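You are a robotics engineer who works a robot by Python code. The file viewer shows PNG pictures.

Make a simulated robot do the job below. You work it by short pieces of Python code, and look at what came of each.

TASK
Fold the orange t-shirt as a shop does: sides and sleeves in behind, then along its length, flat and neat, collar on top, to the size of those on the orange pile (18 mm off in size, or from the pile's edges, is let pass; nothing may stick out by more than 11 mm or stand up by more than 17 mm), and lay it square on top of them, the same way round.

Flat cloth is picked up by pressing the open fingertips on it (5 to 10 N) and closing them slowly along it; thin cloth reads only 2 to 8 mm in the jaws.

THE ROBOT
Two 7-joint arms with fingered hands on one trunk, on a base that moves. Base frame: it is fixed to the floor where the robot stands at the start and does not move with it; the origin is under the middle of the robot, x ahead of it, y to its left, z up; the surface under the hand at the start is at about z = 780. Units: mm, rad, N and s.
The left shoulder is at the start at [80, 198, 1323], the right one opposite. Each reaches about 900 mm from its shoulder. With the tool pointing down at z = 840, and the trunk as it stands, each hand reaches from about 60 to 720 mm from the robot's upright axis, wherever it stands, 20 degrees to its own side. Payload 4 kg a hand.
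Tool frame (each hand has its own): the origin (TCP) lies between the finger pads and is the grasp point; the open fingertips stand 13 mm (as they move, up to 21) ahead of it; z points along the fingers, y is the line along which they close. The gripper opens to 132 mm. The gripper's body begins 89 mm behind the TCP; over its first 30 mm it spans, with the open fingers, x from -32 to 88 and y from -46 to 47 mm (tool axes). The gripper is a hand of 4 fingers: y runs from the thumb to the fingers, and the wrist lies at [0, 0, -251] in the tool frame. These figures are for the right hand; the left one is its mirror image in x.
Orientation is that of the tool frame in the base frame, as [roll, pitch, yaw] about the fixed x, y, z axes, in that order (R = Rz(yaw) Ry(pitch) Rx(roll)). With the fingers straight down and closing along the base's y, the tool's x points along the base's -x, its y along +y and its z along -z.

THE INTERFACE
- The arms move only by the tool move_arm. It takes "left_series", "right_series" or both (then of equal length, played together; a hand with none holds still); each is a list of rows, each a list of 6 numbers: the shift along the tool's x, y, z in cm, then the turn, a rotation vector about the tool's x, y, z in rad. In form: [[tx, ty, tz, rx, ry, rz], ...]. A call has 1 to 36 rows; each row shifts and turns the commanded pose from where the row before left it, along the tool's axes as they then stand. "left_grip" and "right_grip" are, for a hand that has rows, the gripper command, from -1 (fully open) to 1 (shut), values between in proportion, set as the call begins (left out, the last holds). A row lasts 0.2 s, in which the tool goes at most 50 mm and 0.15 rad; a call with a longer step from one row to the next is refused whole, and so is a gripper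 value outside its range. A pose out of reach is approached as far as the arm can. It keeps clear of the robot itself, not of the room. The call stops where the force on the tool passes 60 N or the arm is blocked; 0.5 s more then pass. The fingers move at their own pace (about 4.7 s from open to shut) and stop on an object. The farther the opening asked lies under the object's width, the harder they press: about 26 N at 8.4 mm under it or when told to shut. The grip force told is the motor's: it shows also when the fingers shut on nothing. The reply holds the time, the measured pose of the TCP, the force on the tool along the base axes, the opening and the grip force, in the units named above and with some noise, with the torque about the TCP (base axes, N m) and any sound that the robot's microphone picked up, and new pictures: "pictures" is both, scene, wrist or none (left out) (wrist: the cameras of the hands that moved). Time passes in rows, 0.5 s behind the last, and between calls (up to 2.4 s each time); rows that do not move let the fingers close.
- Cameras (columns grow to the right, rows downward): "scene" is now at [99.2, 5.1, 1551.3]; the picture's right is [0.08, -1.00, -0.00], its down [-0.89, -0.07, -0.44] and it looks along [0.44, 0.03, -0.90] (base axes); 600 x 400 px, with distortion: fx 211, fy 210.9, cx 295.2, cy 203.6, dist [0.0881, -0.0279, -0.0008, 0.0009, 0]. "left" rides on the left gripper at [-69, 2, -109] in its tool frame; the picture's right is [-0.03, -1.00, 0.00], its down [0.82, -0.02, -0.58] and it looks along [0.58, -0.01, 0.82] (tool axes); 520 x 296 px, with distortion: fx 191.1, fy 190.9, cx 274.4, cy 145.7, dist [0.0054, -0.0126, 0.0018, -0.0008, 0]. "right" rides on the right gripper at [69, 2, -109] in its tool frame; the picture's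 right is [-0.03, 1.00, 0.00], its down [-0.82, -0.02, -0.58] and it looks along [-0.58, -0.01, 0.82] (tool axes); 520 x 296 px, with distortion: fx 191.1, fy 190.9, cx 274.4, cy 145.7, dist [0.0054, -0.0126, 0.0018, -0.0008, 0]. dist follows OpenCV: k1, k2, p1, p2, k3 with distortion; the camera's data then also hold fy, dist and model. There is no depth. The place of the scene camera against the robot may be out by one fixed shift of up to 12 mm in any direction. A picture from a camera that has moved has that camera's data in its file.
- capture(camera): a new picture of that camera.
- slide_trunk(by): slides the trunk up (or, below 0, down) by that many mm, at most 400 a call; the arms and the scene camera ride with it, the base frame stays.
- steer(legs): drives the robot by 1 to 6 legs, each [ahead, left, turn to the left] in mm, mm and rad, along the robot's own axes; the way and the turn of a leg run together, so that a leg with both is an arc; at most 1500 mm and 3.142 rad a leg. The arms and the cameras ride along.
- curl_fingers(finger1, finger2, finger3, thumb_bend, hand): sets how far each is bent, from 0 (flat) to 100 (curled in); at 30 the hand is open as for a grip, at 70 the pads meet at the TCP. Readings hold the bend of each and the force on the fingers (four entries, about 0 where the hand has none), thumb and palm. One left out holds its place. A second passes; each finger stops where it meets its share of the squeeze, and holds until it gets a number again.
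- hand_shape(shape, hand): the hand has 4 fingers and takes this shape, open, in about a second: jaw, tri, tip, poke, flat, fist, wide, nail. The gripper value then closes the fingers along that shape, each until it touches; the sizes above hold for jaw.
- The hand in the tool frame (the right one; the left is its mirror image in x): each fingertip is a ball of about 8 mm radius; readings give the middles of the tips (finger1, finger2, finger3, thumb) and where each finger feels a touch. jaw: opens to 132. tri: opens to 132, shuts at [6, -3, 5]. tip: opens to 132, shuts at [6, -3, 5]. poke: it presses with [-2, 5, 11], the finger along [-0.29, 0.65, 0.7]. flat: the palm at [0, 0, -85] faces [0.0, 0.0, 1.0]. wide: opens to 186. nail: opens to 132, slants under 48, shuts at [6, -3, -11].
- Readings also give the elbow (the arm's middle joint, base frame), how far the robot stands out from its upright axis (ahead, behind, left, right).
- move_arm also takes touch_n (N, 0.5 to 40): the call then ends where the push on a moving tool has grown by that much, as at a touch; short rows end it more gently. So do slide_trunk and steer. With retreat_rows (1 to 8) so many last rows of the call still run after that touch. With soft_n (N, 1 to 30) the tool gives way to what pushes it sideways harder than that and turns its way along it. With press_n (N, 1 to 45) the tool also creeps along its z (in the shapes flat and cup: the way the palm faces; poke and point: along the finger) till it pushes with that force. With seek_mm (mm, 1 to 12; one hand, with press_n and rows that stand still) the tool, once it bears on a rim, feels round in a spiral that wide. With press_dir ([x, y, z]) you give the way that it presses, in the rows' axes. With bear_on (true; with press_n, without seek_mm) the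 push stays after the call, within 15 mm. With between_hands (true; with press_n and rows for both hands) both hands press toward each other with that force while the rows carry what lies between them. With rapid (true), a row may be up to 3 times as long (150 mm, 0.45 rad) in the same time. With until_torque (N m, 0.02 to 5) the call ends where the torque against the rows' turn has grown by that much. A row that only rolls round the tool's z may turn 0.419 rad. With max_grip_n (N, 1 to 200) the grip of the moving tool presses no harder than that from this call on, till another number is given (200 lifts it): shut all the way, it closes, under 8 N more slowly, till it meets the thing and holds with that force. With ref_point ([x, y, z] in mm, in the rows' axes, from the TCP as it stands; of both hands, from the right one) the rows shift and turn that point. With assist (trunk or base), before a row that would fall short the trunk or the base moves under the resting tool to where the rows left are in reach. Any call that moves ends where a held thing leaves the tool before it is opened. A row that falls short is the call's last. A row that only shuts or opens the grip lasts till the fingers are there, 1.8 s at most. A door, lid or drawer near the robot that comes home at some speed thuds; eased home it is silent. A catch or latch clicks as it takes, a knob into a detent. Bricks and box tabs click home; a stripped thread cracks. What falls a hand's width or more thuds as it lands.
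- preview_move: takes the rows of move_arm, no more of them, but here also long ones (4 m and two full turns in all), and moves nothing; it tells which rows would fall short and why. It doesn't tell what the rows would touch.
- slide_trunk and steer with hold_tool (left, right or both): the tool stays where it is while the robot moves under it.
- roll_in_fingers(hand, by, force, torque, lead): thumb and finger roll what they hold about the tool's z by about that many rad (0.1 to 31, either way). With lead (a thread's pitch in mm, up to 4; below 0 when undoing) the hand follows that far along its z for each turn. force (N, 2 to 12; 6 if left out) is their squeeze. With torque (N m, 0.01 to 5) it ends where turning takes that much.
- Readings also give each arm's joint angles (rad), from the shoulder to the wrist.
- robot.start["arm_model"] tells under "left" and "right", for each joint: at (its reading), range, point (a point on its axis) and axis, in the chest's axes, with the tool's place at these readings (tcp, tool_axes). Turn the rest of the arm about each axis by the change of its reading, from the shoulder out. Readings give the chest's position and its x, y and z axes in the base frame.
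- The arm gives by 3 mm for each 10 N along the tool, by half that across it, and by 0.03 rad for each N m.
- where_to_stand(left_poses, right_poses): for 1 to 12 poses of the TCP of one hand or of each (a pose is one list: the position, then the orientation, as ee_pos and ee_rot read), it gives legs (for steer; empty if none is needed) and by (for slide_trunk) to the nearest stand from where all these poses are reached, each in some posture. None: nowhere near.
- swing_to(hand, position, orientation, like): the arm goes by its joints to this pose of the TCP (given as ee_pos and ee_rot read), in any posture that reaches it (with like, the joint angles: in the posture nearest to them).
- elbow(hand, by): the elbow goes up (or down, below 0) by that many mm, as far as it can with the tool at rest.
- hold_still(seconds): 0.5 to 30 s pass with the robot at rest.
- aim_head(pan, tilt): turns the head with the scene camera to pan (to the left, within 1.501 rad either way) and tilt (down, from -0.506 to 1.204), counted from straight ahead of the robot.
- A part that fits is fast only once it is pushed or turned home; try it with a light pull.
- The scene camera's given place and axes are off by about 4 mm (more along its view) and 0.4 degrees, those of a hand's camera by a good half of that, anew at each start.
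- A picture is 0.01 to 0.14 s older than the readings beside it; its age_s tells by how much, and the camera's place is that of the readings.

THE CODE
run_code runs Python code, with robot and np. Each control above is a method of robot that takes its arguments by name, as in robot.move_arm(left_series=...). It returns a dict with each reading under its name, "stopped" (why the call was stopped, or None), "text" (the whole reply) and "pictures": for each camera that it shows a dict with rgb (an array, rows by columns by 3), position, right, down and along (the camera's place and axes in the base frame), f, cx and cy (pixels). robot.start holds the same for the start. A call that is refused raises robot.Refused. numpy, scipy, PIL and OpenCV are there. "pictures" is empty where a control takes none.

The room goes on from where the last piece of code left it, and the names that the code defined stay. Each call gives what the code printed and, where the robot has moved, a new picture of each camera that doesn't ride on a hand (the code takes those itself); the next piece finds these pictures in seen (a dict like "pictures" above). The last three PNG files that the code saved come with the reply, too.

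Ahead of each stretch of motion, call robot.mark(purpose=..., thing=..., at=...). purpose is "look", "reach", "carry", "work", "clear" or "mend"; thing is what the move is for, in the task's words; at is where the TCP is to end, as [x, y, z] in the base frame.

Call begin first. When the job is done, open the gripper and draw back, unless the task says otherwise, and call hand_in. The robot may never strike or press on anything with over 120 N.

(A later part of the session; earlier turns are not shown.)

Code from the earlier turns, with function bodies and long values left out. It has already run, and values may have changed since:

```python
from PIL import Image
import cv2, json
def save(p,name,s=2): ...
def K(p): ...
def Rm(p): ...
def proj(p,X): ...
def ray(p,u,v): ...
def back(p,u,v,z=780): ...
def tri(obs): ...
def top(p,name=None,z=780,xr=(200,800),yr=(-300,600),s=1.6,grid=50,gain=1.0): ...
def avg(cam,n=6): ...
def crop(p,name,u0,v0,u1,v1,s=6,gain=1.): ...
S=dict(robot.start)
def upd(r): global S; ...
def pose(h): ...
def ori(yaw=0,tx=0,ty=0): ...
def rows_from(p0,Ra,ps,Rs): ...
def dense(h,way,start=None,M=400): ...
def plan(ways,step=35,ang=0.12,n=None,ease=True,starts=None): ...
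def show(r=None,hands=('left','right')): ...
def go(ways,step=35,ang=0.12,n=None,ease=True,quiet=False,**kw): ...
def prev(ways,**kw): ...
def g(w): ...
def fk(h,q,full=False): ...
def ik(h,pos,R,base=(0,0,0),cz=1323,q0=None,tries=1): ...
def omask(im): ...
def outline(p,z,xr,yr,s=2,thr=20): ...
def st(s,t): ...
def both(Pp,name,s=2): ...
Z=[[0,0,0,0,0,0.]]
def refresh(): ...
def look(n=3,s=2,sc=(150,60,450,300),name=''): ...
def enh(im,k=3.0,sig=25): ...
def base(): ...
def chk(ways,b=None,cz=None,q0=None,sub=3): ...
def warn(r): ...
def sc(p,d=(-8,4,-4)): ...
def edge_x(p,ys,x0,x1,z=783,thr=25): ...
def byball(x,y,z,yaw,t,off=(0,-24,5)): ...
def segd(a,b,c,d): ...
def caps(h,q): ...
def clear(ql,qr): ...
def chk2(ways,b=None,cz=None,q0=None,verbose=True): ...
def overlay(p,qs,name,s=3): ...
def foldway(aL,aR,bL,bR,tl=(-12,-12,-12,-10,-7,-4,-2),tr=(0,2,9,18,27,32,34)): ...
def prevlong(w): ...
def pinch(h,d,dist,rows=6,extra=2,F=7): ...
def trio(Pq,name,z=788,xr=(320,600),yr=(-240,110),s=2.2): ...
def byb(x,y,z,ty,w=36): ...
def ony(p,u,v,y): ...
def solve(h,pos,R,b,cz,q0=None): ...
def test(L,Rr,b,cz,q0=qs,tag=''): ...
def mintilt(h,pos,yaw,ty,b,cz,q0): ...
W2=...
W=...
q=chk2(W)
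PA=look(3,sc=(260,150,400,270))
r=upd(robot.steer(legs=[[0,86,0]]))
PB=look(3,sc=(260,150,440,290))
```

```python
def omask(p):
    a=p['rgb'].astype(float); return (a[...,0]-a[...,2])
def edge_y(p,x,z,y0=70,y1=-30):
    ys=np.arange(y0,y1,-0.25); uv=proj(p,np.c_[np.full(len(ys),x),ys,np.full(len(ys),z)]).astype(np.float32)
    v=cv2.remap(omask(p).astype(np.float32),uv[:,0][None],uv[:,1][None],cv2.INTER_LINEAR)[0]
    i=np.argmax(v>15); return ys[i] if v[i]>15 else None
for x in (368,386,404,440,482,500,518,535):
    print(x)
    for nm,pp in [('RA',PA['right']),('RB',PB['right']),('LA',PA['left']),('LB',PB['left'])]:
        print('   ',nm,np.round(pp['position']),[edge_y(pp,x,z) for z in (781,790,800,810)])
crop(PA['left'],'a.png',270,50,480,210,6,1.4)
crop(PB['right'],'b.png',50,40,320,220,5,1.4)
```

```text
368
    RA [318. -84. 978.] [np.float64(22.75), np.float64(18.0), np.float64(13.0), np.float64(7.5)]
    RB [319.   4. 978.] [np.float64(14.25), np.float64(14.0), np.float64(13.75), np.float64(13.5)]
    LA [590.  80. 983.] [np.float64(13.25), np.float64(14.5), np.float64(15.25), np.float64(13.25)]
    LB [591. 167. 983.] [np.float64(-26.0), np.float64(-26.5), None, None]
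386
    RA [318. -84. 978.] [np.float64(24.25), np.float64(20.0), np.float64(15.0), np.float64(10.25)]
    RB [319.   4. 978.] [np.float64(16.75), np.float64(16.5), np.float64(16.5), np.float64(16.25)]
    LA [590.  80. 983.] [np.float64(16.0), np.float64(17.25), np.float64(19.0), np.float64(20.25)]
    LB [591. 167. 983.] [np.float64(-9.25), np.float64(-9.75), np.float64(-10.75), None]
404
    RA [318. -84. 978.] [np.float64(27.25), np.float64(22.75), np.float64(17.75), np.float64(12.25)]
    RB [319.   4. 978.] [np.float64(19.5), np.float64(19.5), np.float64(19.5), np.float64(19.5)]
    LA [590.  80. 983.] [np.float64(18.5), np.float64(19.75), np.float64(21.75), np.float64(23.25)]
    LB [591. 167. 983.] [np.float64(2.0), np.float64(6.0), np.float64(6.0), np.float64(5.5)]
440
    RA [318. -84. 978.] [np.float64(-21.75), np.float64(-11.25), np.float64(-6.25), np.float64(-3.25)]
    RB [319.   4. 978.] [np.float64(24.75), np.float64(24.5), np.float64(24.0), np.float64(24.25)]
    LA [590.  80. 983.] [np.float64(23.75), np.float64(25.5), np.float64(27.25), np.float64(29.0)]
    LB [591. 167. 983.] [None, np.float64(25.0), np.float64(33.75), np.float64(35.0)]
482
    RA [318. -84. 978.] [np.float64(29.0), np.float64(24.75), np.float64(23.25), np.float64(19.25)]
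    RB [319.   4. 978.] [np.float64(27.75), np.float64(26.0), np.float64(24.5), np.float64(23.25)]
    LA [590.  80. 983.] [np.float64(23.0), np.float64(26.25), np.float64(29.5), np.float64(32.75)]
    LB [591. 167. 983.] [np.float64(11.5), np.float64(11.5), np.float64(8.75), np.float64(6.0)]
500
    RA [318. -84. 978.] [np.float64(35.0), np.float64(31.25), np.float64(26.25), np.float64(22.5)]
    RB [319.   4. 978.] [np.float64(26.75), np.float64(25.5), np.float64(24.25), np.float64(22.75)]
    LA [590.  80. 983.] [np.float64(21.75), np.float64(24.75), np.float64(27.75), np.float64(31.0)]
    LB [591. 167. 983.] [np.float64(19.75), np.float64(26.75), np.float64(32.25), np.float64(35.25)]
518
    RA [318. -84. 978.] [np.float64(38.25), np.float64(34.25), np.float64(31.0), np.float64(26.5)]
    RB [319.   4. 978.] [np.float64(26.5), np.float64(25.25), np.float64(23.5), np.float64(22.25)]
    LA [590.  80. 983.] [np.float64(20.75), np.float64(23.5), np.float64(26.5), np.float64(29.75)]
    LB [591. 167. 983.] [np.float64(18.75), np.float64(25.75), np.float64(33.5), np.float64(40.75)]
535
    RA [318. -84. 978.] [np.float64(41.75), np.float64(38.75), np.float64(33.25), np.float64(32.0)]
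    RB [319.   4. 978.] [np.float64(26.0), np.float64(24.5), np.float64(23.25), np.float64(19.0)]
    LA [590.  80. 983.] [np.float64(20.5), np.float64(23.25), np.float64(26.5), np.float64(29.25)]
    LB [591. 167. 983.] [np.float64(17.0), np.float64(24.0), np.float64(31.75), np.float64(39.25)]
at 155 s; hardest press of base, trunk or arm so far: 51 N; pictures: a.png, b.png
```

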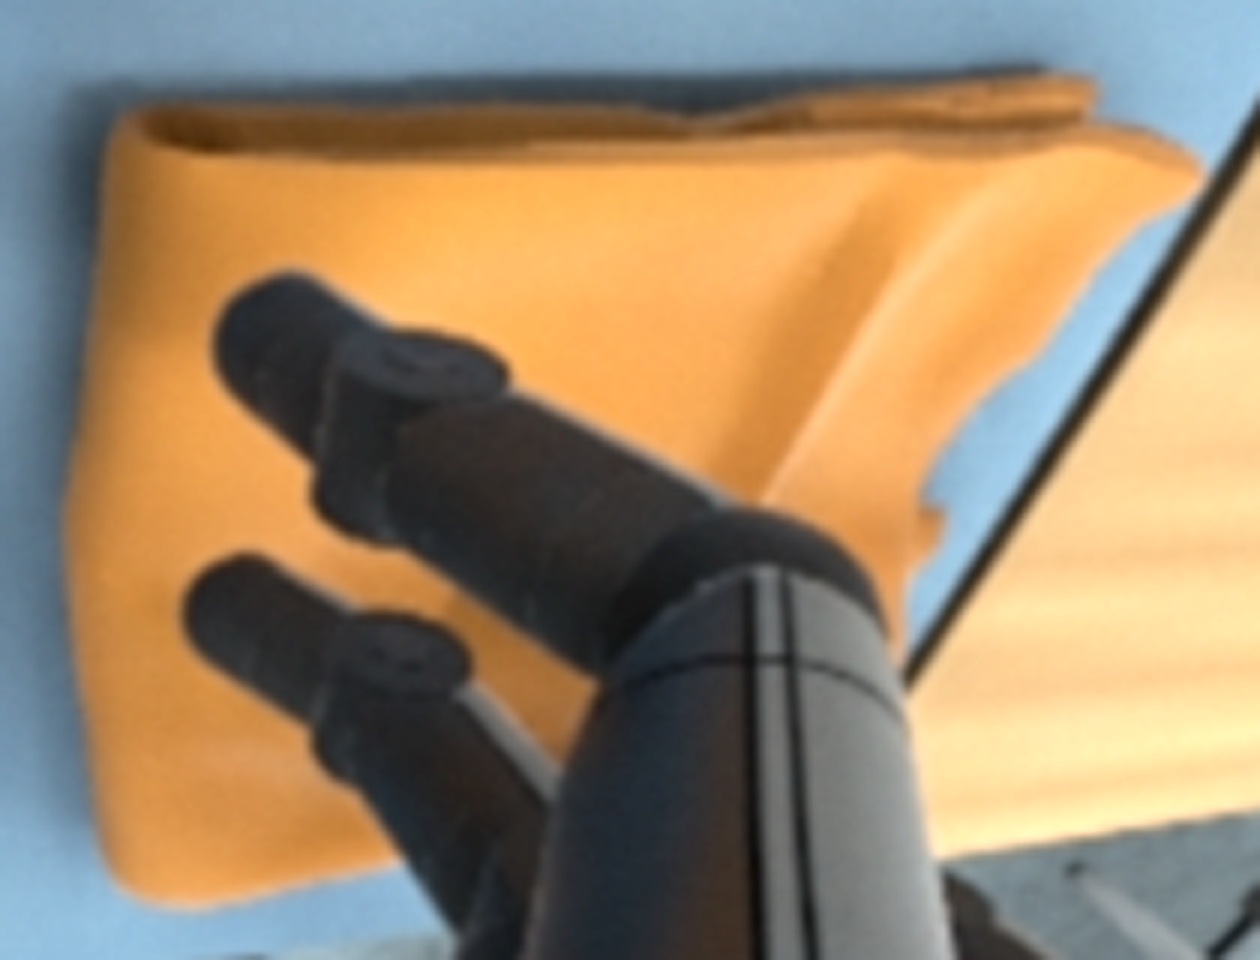

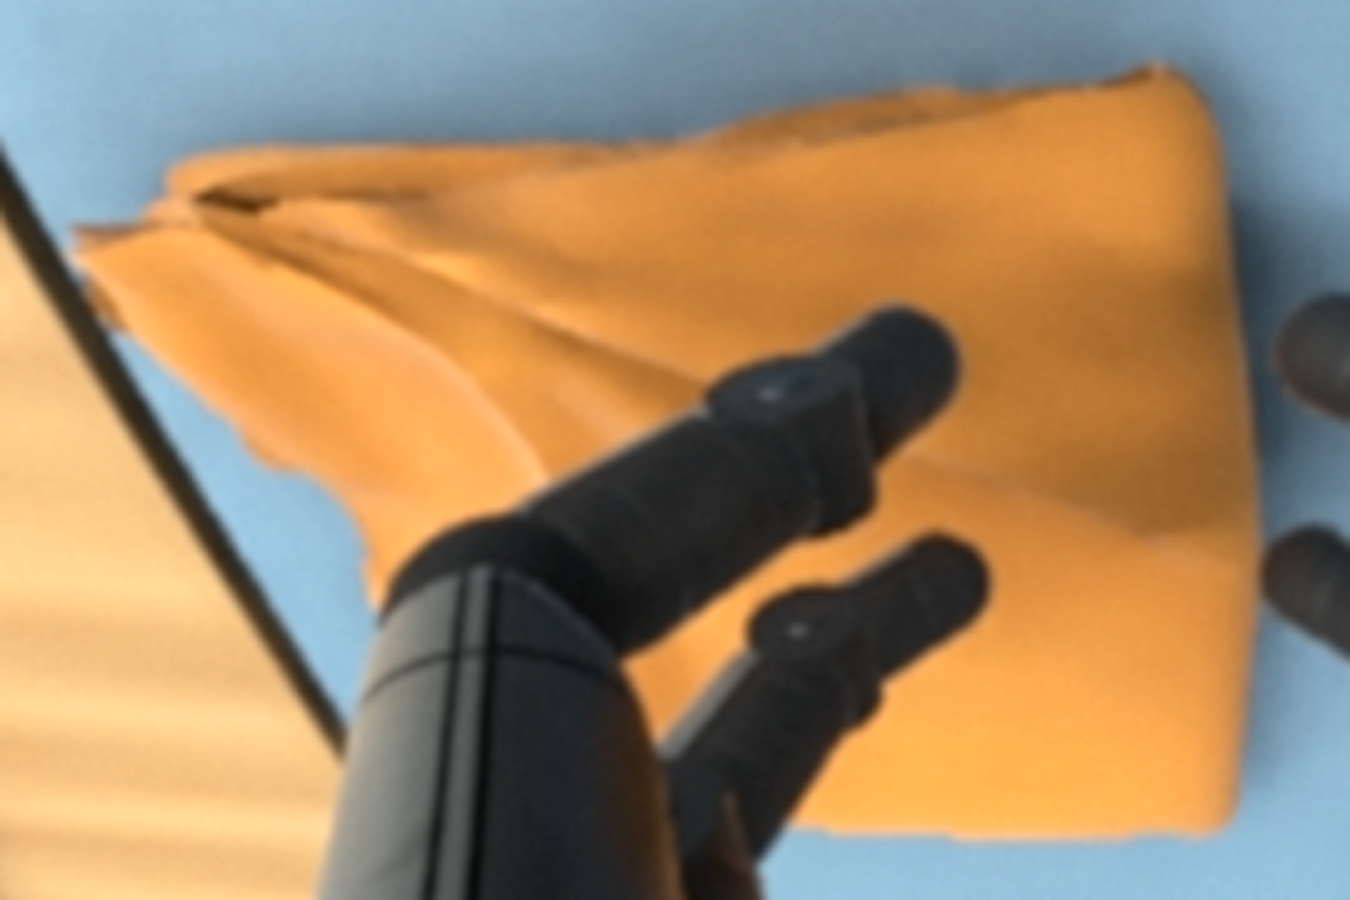

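```python
def byo(x,y,z,ty,w):
    R=ori(0,0,ty); return (np.array([x,y,z])-R.apply([0,w/2+8,5]),R)
T=byo(386,31,792.5,-20,39.5); print(T[0])
W={'right':[((386,9,835),ori(0,0,-15)),T]}
q=chk2({'left':[pose('left')]*2,'right':W['right']})
TL=byo(500,38,792.5,-20,36)
q=chk2({'left':[TL],'right':[((386,14,806),ori(0,0,8))]},q0=q)
r=prev(W,step=20,ang=0.07); assert 'every row is in reach' in r['text']
```

```text
[386.           6.63363049 806.68952208]
0 {'left': np.float64(0.0), 'right': np.float64(0.0)} (34, 'fb', 'fb') [-0.1  -0.33  1.3   0.77  2.63  2.12 -2.16] [-0.7  -0.17  0.48  1.59  1.65  2.83  0.91] uaL [  25.  203. -159.] uaR [  57. -216. -165.]
1 {'left': np.float64(0.0), 'right': np.float64(0.0)} (27, 'fb', 'fb') [-0.1  -0.33  1.3   0.77  2.63  2.12 -2.16] [-0.74 -0.09  0.35  1.53  1.69  2.71  1.04] uaL [  25.  203. -159.] uaR [  68. -207. -167.]
0 {'left': np.float64(0.0), 'right': np.float64(0.0)} (34, 'wr', 'wr') [-0.34 -0.04  0.53  1.23  2.83  1.95 -1.83] [-0.46 -0.22  0.25  1.84  2.45  2.27  1.23] uaL [  73.  200. -168.] uaR [  46. -214. -164.]
7 rows
every row is in reach
right fingertips at the last pose, as now bent (base frame): [[368.0, 29.0, 792.0], [404.0, 29.0, 792.0], [404.0, -23.0, 811.0], [368.0, -23.0, 811.0]]
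at 155 s; hardest press of base, trunk or arm so far: 51 N; pictures: scene
```

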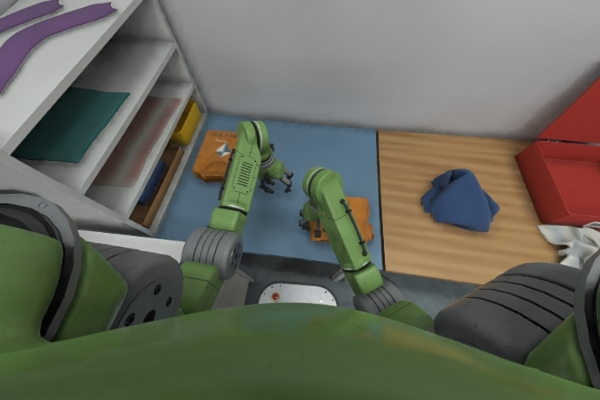

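```python
T=byo(386,32,792.5,-20,39.5)
W={'right':[((386,10,835),ori(0,0,-15)),T]}
robot.mark(purpose='reach',thing='fold edge of the orange t-shirt, near end',at=list(T[0].round()))
r=go(W,step=20,ang=0.07); warn(r)
p_,R_=pose('right'); print([(p_+R_.apply(t)).round(1) for t in S['right_fingertips']])
PC=look(3,sc=(260,150,440,290))
```

```text
right [385.8   5.5 806.6] z [-0.   -0.34 -0.94] y [ 0.    0.94 -0.34] F [0.0, 2.0, 0.8] w 39.5 gf 0.0 ff [0.1, 0.0, 0.0, 0.1, 0.0, 0.1] q [-0.74 -0.13  0.44  1.46  1.75  2.66  1.11] elb [157.0, -115.0, 1017.0]
t 157.0 chest [32.6, 40.6, 1332.6] base [28.3, 39.1, -0.004]
[array([368. ,  30.2, 792.4]), array([404.1,  30.4, 792.5]), array([403.3, -22.9, 811. ]), array([368. , -22.3, 810.4])]
at 157 s; hardest press of base, trunk or arm so far: 51 N; pictures: scene, h.png, c.png
```

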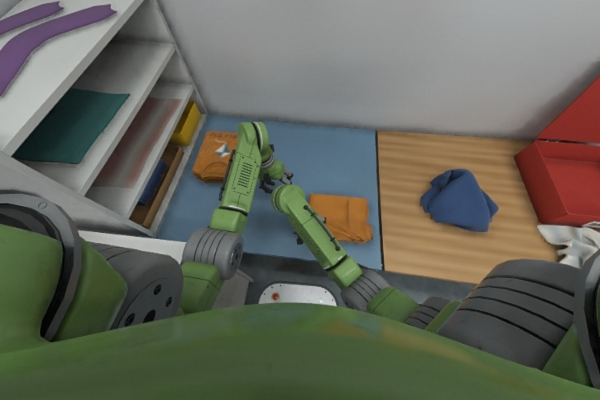

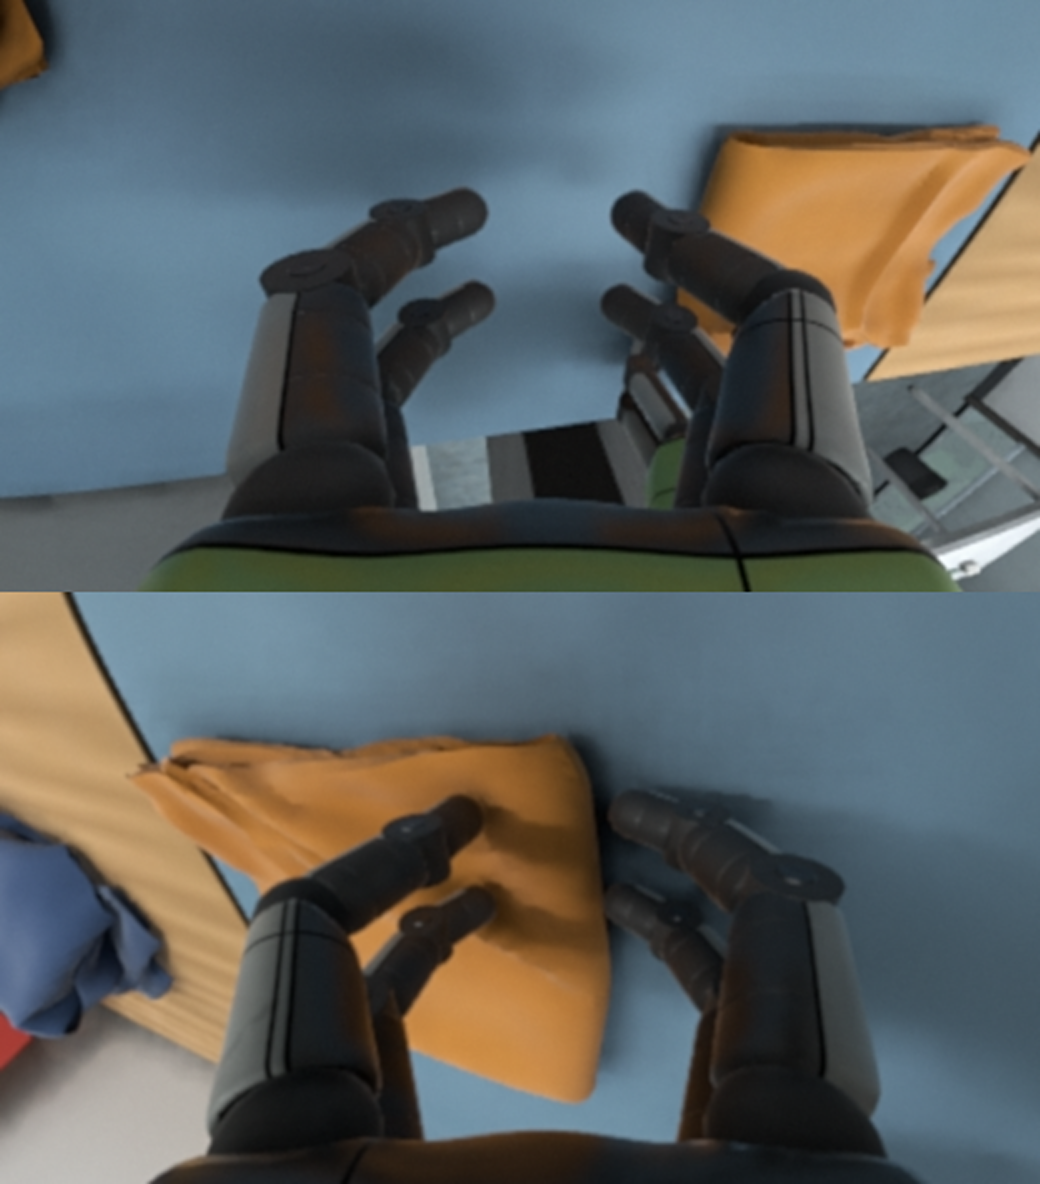

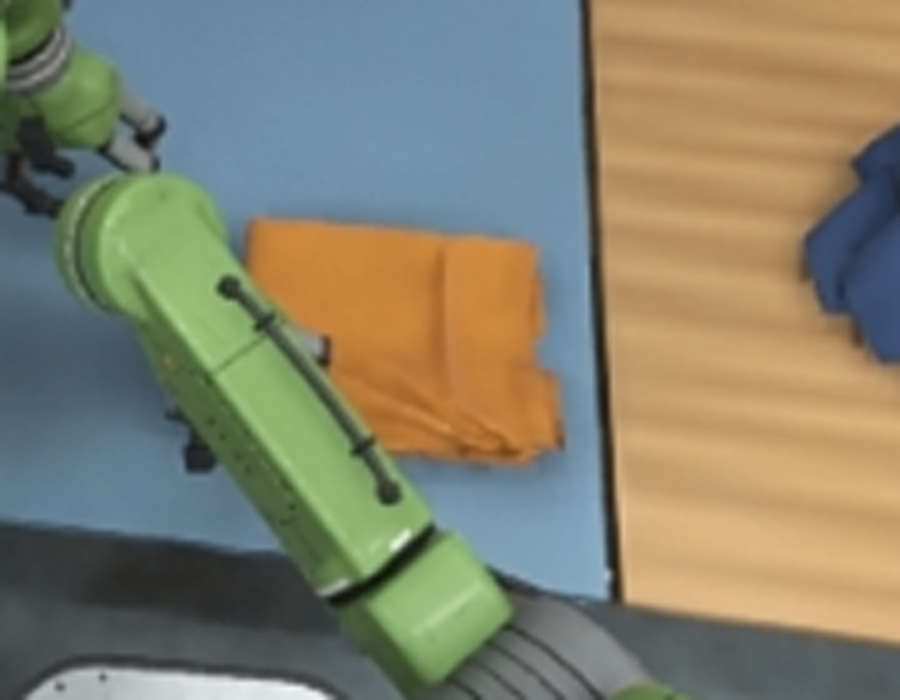

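```python
T=byo(386,22,791.5,-20,0); print(T[0])
pl_=plan({'right':[T]},n=7,ease=False)
robot.mark(purpose='reach',thing='pinch the fold edge of the orange t-shirt, near end',at=list(T[0].round()))
r=upd(robot.move_arm(right_series=pl_['right_series']+Z*3,right_grip=1)); show(r,('right',)); warn(r)
p_,R_=pose('right'); print([(p_+R_.apply(t)).round(1) for t in S['right_fingertips']])
PD=look(3,sc=(260,150,440,290))
```

```text
[386.          16.19255975 798.93462425]
right [386.1  16.3 800.1] z [-0.   -0.35 -0.94] y [ 0.    0.94 -0.35] F [-0.2, 1.5, 4.4] w 0.0 gf 26.3 ff [0.0, 0.0, 0.1, 0.0, 0.0, 0.0] q [-0.76 -0.08  0.4   1.44  1.78  2.63  1.16] elb [162.0, -108.0, 1017.0]
t 159.5 chest [32.2, 40.7, 1332.6] base [28.3, 39.1, -0.004]
[array([368.5,  20.9, 791.2]), array([403.9,  20.7, 791.4]), array([403.8,   3.8, 799.2]), array([368.2,   3.7, 797.2])]
at 160 s; hardest press of base, trunk or arm so far: 51 N; pictures: scene, h.png, c.png
```

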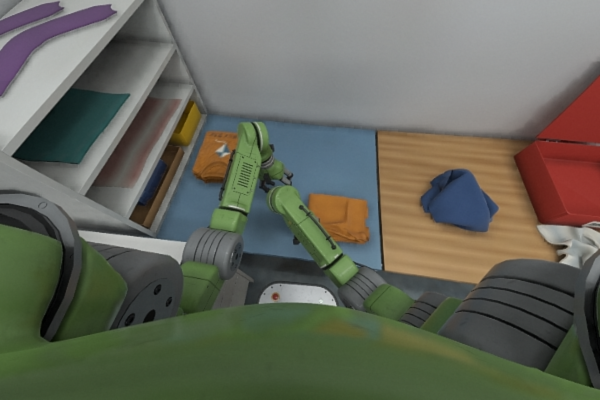

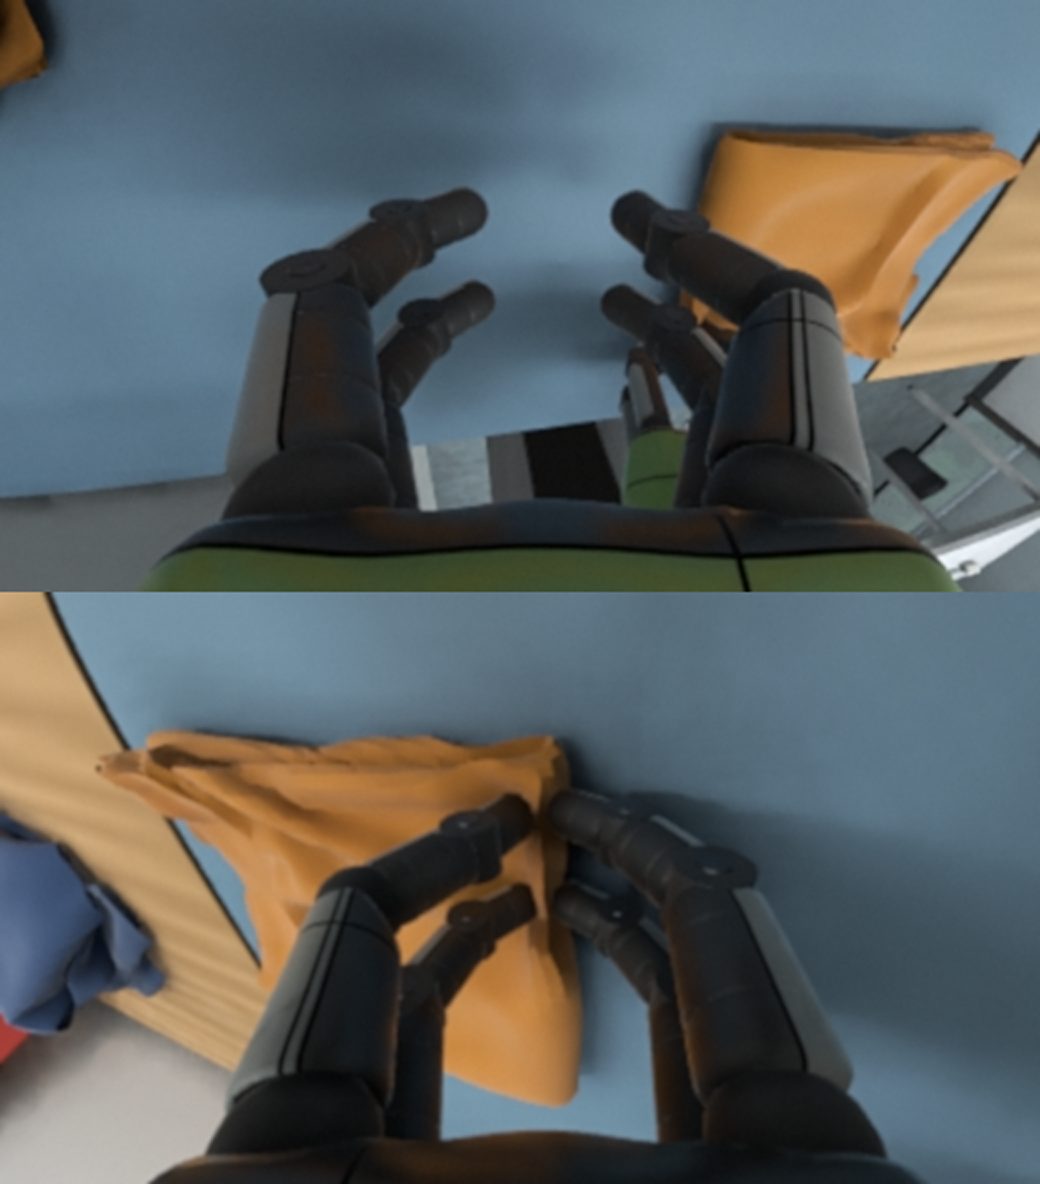

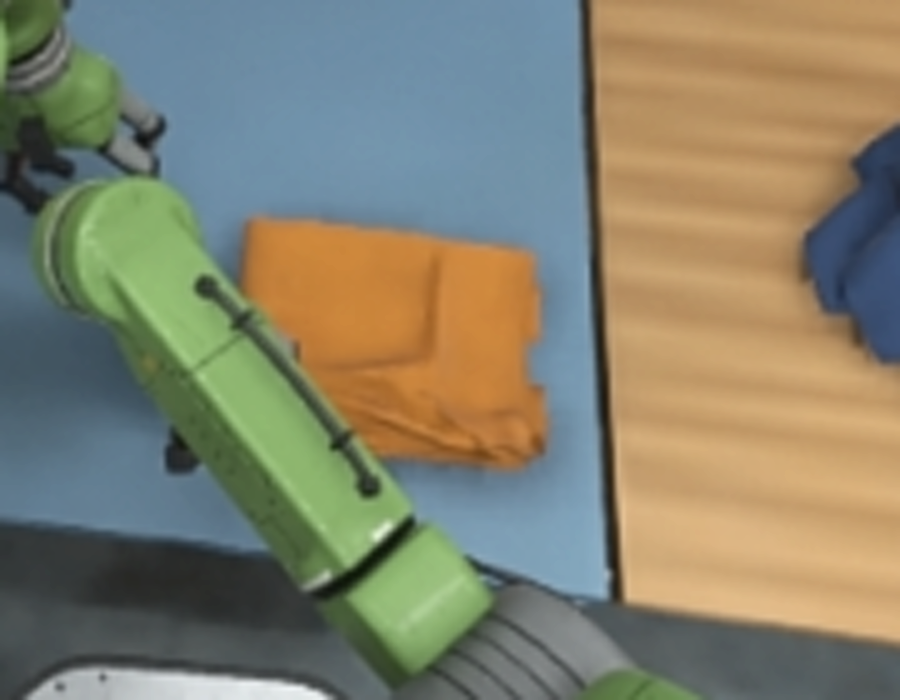

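```python
kw=dict(xr=(320,580),yr=(-250,60),s=2.4,grid=25)
ims=[[top(sc(Q['scene']),z=800,gain=1.25,**kw) for Q in (PC,PD)],[top(Q['right'],z=795,gain=1.25,**kw) for Q in (PC,PD)]]
Image.fromarray(enh(np.vstack([np.hstack(i) for i in ims]),2)).save('a.png')
crop(PD['right'],'b.png',40,55,330,265,5,1.5)
```

```text
at 160 s; hardest press of base, trunk or arm so far: 51 N; pictures: a.png, b.png
```

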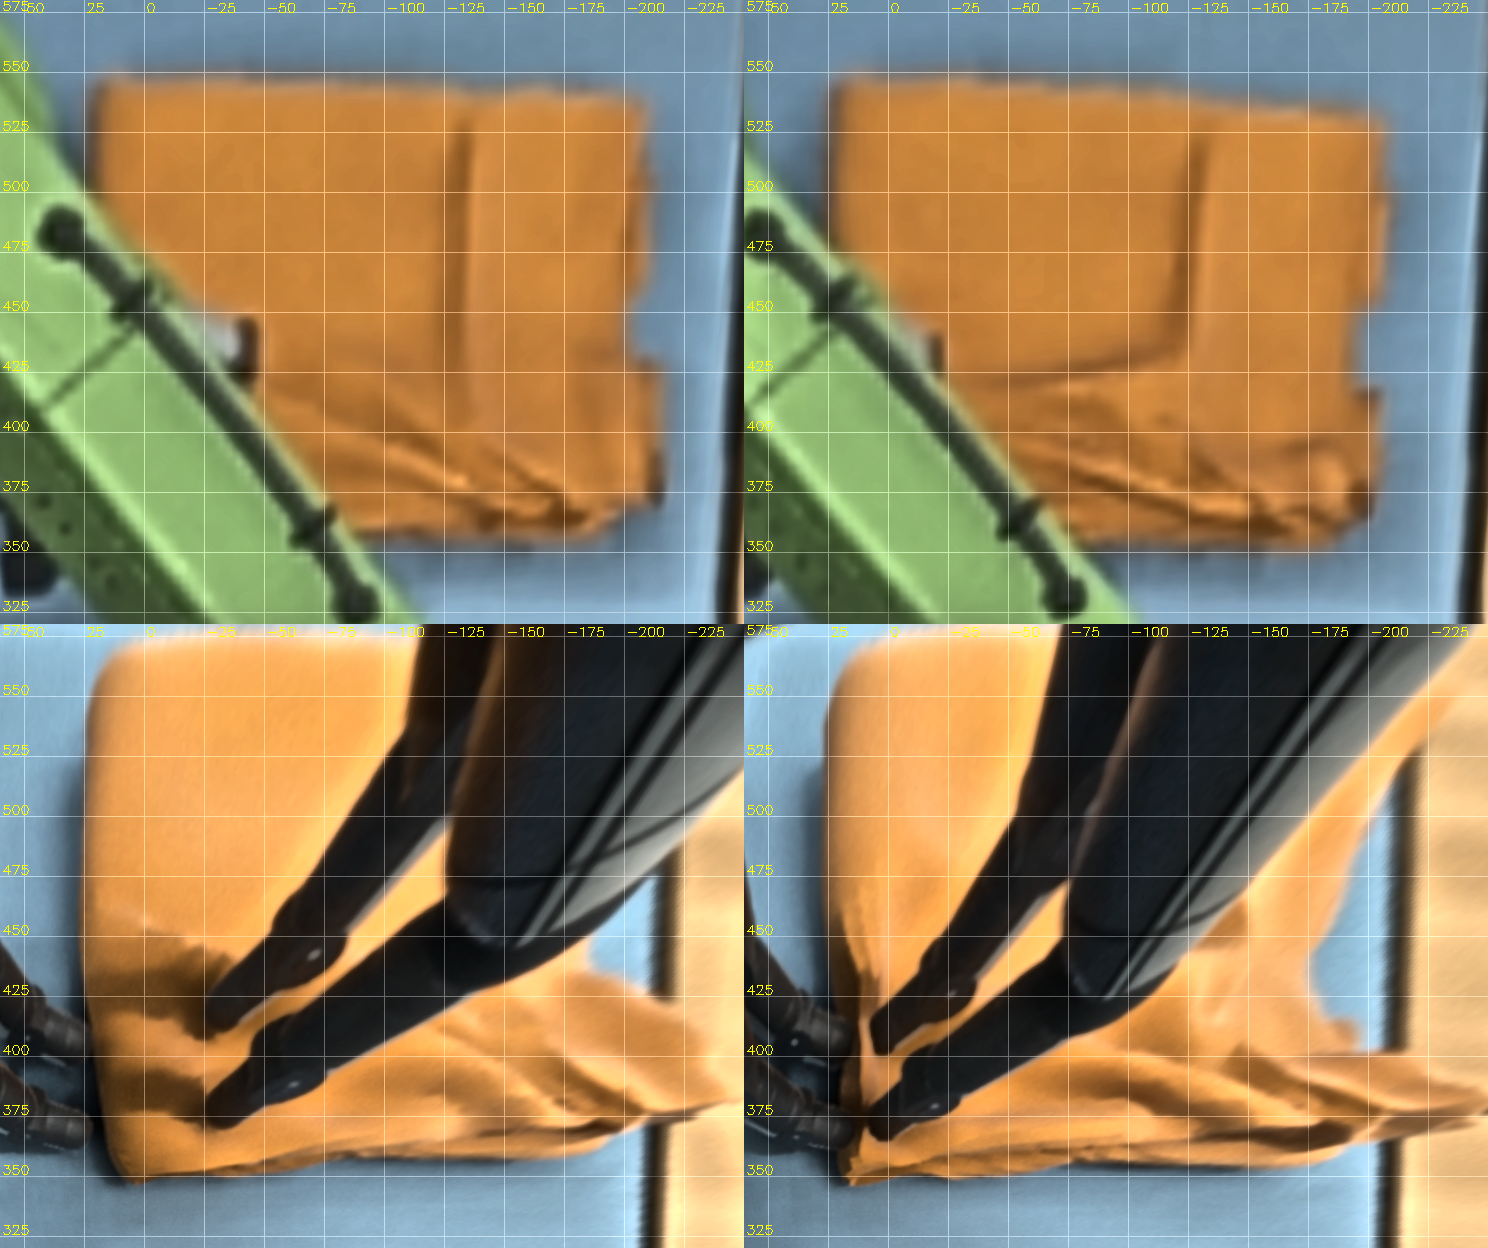

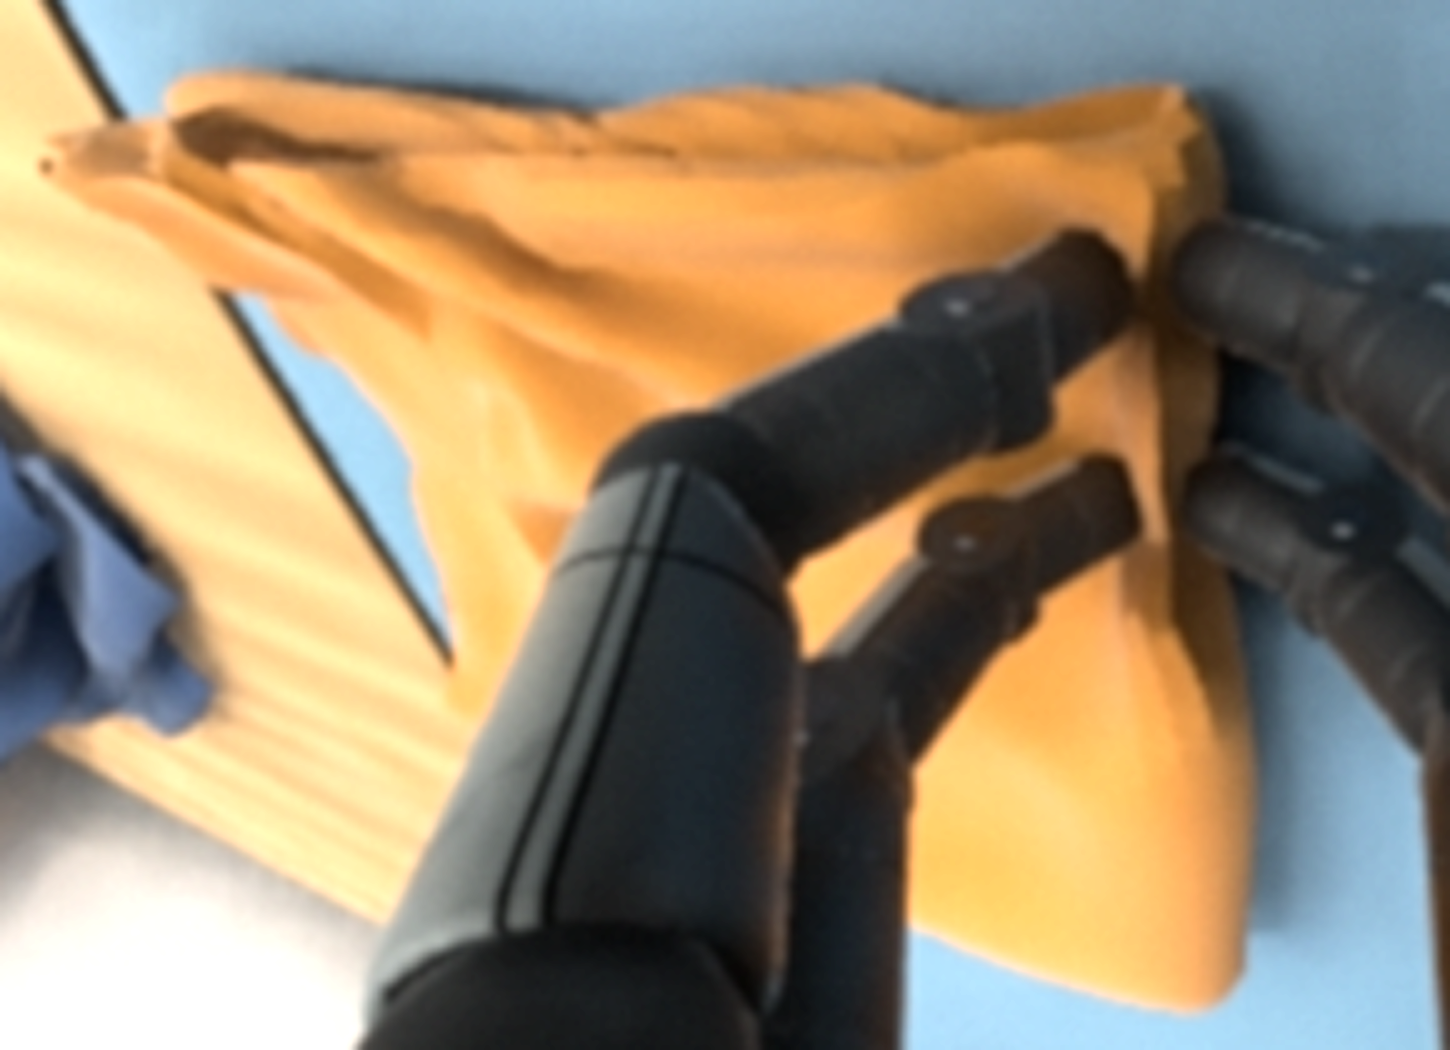

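```python
def bypinch(x,y,z,R): return (np.array([x,y,z],float)-R.apply([0,0,5]),R)
TL=byo(500,40,792.5,-20,39.1)
W={'left':[((515,110,868),ori(0,0,-13)),((503,40,850),ori(0,0,-17)),(TL[0]+[0,3,22],TL[1]),TL],
   'right':[bypinch(386,13,800,ori(0,0,-6)),bypinch(386,14,803,ori(0,0,6)),bypinch(386,14,803,ori(0,0,8)),bypinch(386,14,803,ori(0,0,8))]}
q=chk2(W); r=prev(W,step=25,ang=0.09); assert 'every row is in reach' in r['text']
```

```text
0 {'left': np.float64(0.0), 'right': np.float64(0.0)} (49, 'fb', 'fb') [-0.17 -0.32  1.24  0.81  2.66  2.08 -2.07] [-0.62 -0.18  0.35  1.67  2.11  2.44  1.22] uaL [  27.  207. -159.] uaR [  55. -215. -165.]
1 {'left': np.float64(0.0), 'right': np.float64(0.0)} (46, 'wr', 'wr') [-0.3  -0.29  1.14  0.83  2.79  1.95 -1.88] [-0.49 -0.24  0.31  1.79  2.41  2.28  1.25] uaL [  34.  212. -161.] uaR [  44. -216. -163.]
2 {'left': np.float64(0.0), 'right': np.float64(0.0)} (37, 'wr', 'wr') [-0.33 -0.16  0.8   1.08  2.83  1.96 -1.85] [-0.46 -0.25  0.3   1.81  2.46  2.26  1.25] uaL [  54.  206. -166.] uaR [  43. -216. -163.]
3 {'left': np.float64(0.0), 'right': np.float64(0.0)} (35, 'wr', 'wr') [-0.33 -0.03  0.5   1.25  2.83  1.96 -1.84] [-0.46 -0.25  0.3   1.81  2.46  2.26  1.25] uaL [  75.  199. -168.] uaR [  43. -216. -163.]
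11 rows
every row is in reach
left fingertips at the last pose, as now bent (base frame): [[519.0, 41.0, 792.0], [483.0, 41.0, 792.0], [483.0, -12.0, 811.0], [520.0, -12.0, 811.0]]
right fingertips at the last pose, as now bent (base frame): [[368.0, 21.0, 802.0], [404.0, 21.0, 802.0], [404.0, 3.0, 799.0], [368.0, 4.0, 799.0]]
at 160 s; hardest press of base, trunk or arm so far: 51 N; pictures: scene
```

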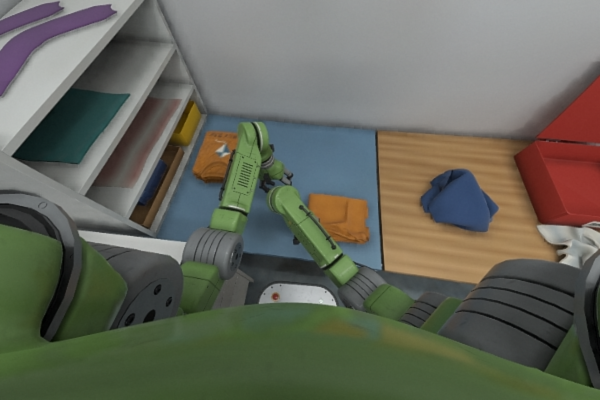

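```python
W['right']=[bypinch(386,13,802,ori(0,0,-6)),bypinch(386,14,806,ori(0,0,5)),bypinch(386,14,806,ori(0,0,6)),bypinch(386,14,806,ori(0,0,6))]
robot.mark(purpose='reach',thing='fold edge of the orange t-shirt, far end',at=list(TL[0].round()))
r=go(W,step=22,ang=0.09); warn(r)
for h in ('left','right'):
    p_,R_=pose(h); print([(p_+R_.apply(t)).round(1) for t in S[h+'_fingertips']])
PE=look(3,sc=(260,150,440,290))
```

```text
left [499.5  15.6 806.6] z [-0.   -0.34 -0.94] y [ 0.    0.94 -0.34] F [0.2, 1.0, 0.1] w 39.1 gf 0.0 ff [0.1, 0.0, 0.0, 0.1, 0.0, 0.0] q [-0.33 -0.14  0.76  1.06  2.86  1.9  -1.83] elb [209.0, 203.0, 1045.0]
right [386.2  13.3 809.4] z [-0.    0.1  -0.99] y [0.   0.99 0.1 ] F [-2.9, 0.9, 0.6] w 0.0 gf 26.2 ff [0.0, 0.0, 0.0, 0.0, 0.0, 0.1] q [-0.49 -0.3   0.44  1.73  2.4   2.29  1.25] elb [117.0, -154.0, 1005.0]
t 163.8 chest [32.3, 39.9, 1327.2] base [28.3, 39.1, -0.004]
[array([517.7,  40.3, 792.5]), array([481.4,  40.5, 792.8]), array([481.7, -11.7, 811.6]), array([518.3, -12.7, 811.9])]
[array([367.9,  21.6, 803.3]), array([404.6,  21.6, 804.4]), array([404.7,   4.1, 801.6]), array([367.3,   3.7, 803. ])]
at 164 s; hardest press of base, trunk or arm so far: 51 N; pictures: scene, h.png, c.png
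```

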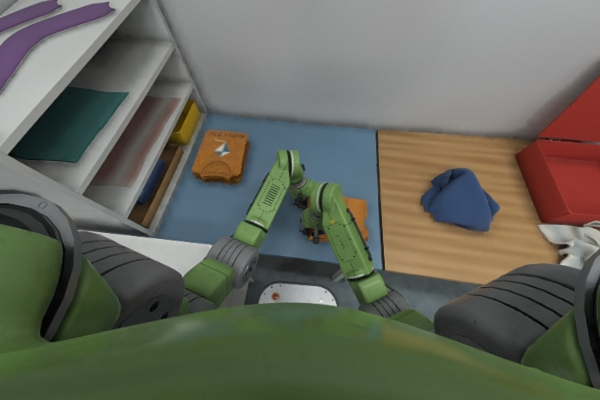

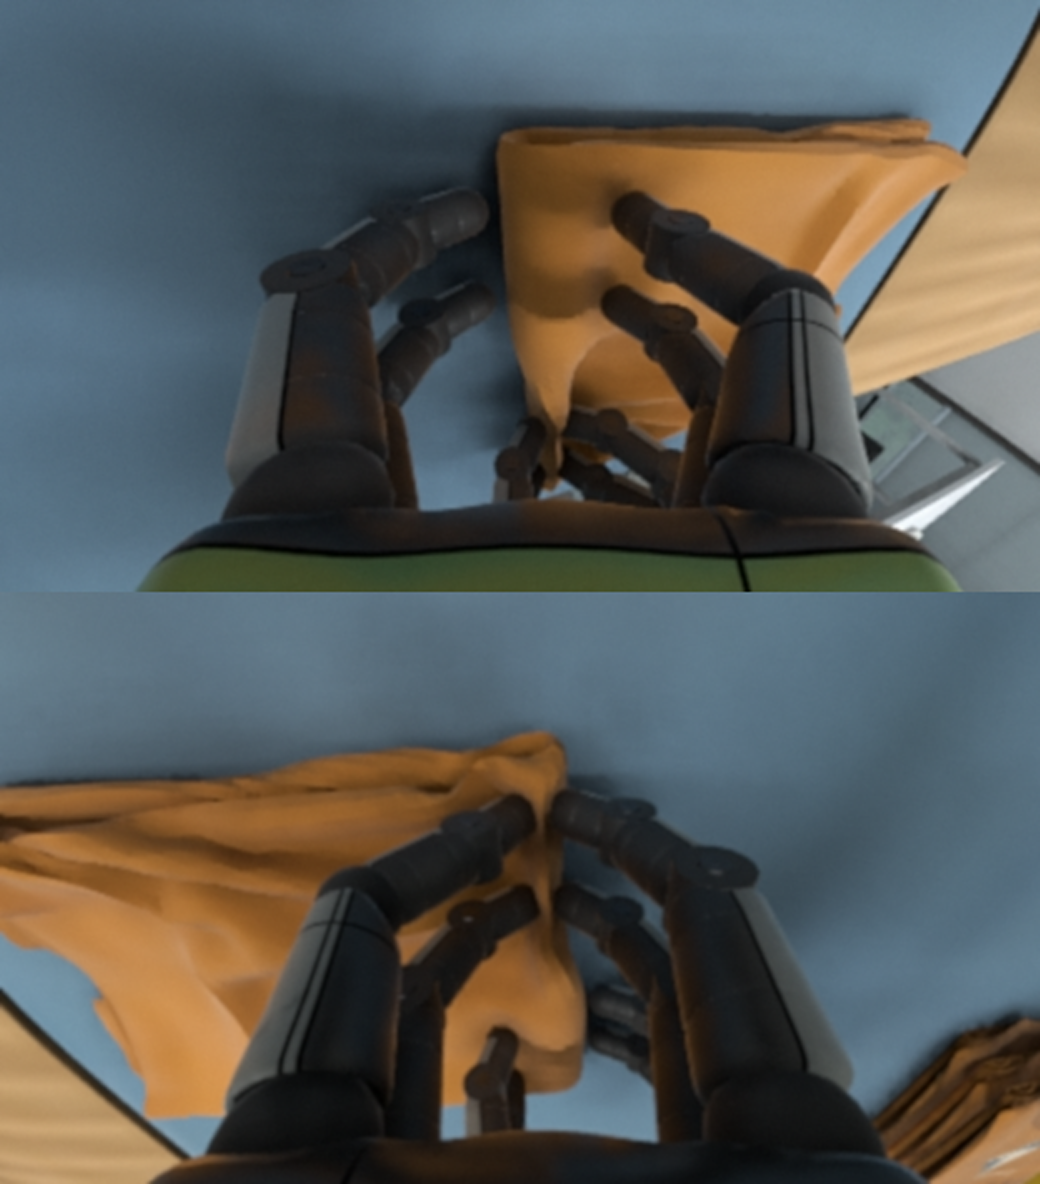

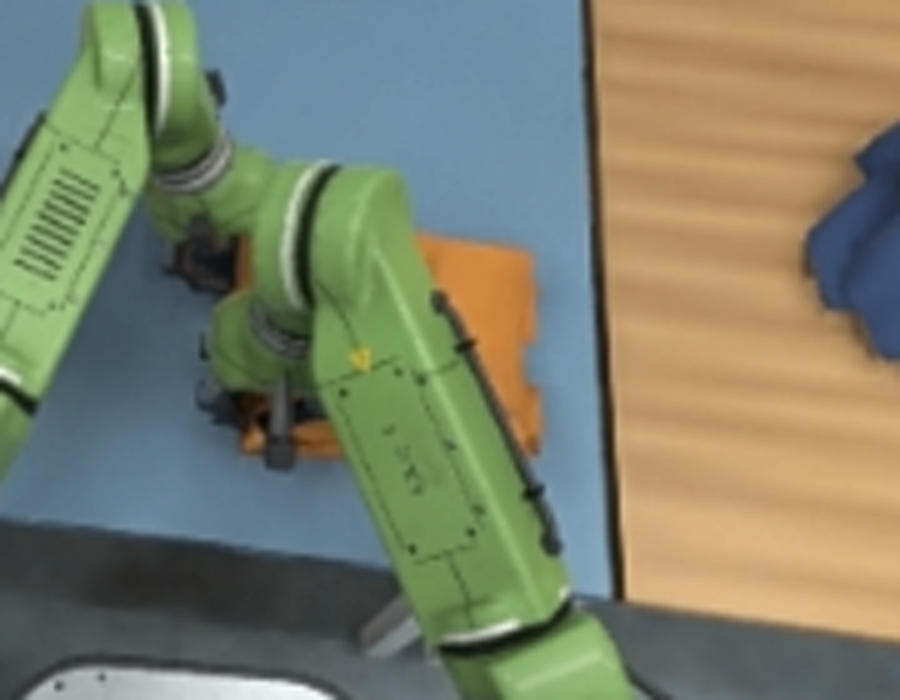

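```python
T=byo(500,29,791.5,-20,0); print(T[0])
pl_=plan({'left':[T]},n=7,ease=False)
robot.mark(purpose='reach',thing='pinch the fold edge of the orange t-shirt, far end',at=list(T[0].round()))
r=upd(robot.move_arm(left_series=pl_['left_series']+Z*3,left_grip=1)); show(r); warn(r)
p_,R_=pose('left'); print([(p_+R_.apply(t)).round(1) for t in S['left_fingertips']])
PF=look(3,sc=(260,150,440,290))
kw=dict(xr=(400,580),yr=(-250,60),s=2.4,grid=25)
ims=[[top(sc(Q['scene']),z=800,gain=1.25,**kw) for Q in (PE,PF)],[top(Q['left'],z=795,gain=1.25,**kw) for Q in (PE,PF)]]
Image.fromarray(enh(np.vstack([np.hstack(i) for i in ims]),2)).save('a.png')
```

```text
[500.          23.19255975 798.93462425]
left [501.4  22.2 801.1] z [ 0.   -0.35 -0.94] y [ 0.    0.94 -0.35] F [-0.1, -1.3, 5.3] w 3.0 gf 26.0 ff [0.1, 0.1, 0.0, 0.0, 0.1, 0.0] q [-0.31 -0.12  0.7   1.1   2.86  1.9  -1.85] elb [208.0, 205.0, 1039.0]
right [386.   13.2 809.5] z [ 0.    0.1  -0.99] y [0.   0.99 0.1 ] F [-2.5, 2.3, 0.9] w 0.0 gf 25.7 ff [0.1, 0.0, 0.1, 0.0, 0.0, 0.1] q [-0.49 -0.32  0.47  1.71  2.41  2.28  1.25] elb [117.0, -154.0, 1007.0]
t 166.3 chest [31.6, 39.6, 1326.5] base [28.3, 39.1, -0.004]
[array([519.2,  30.7, 793.1]), array([482.7,  26.3, 795.2]), array([483.4,   8.6, 800.6]), array([520.7,  10.2, 799.1])]
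at 169 s; hardest press of base, trunk or arm so far: 51 N; pictures: scene, h.png, c.png, a.png
```

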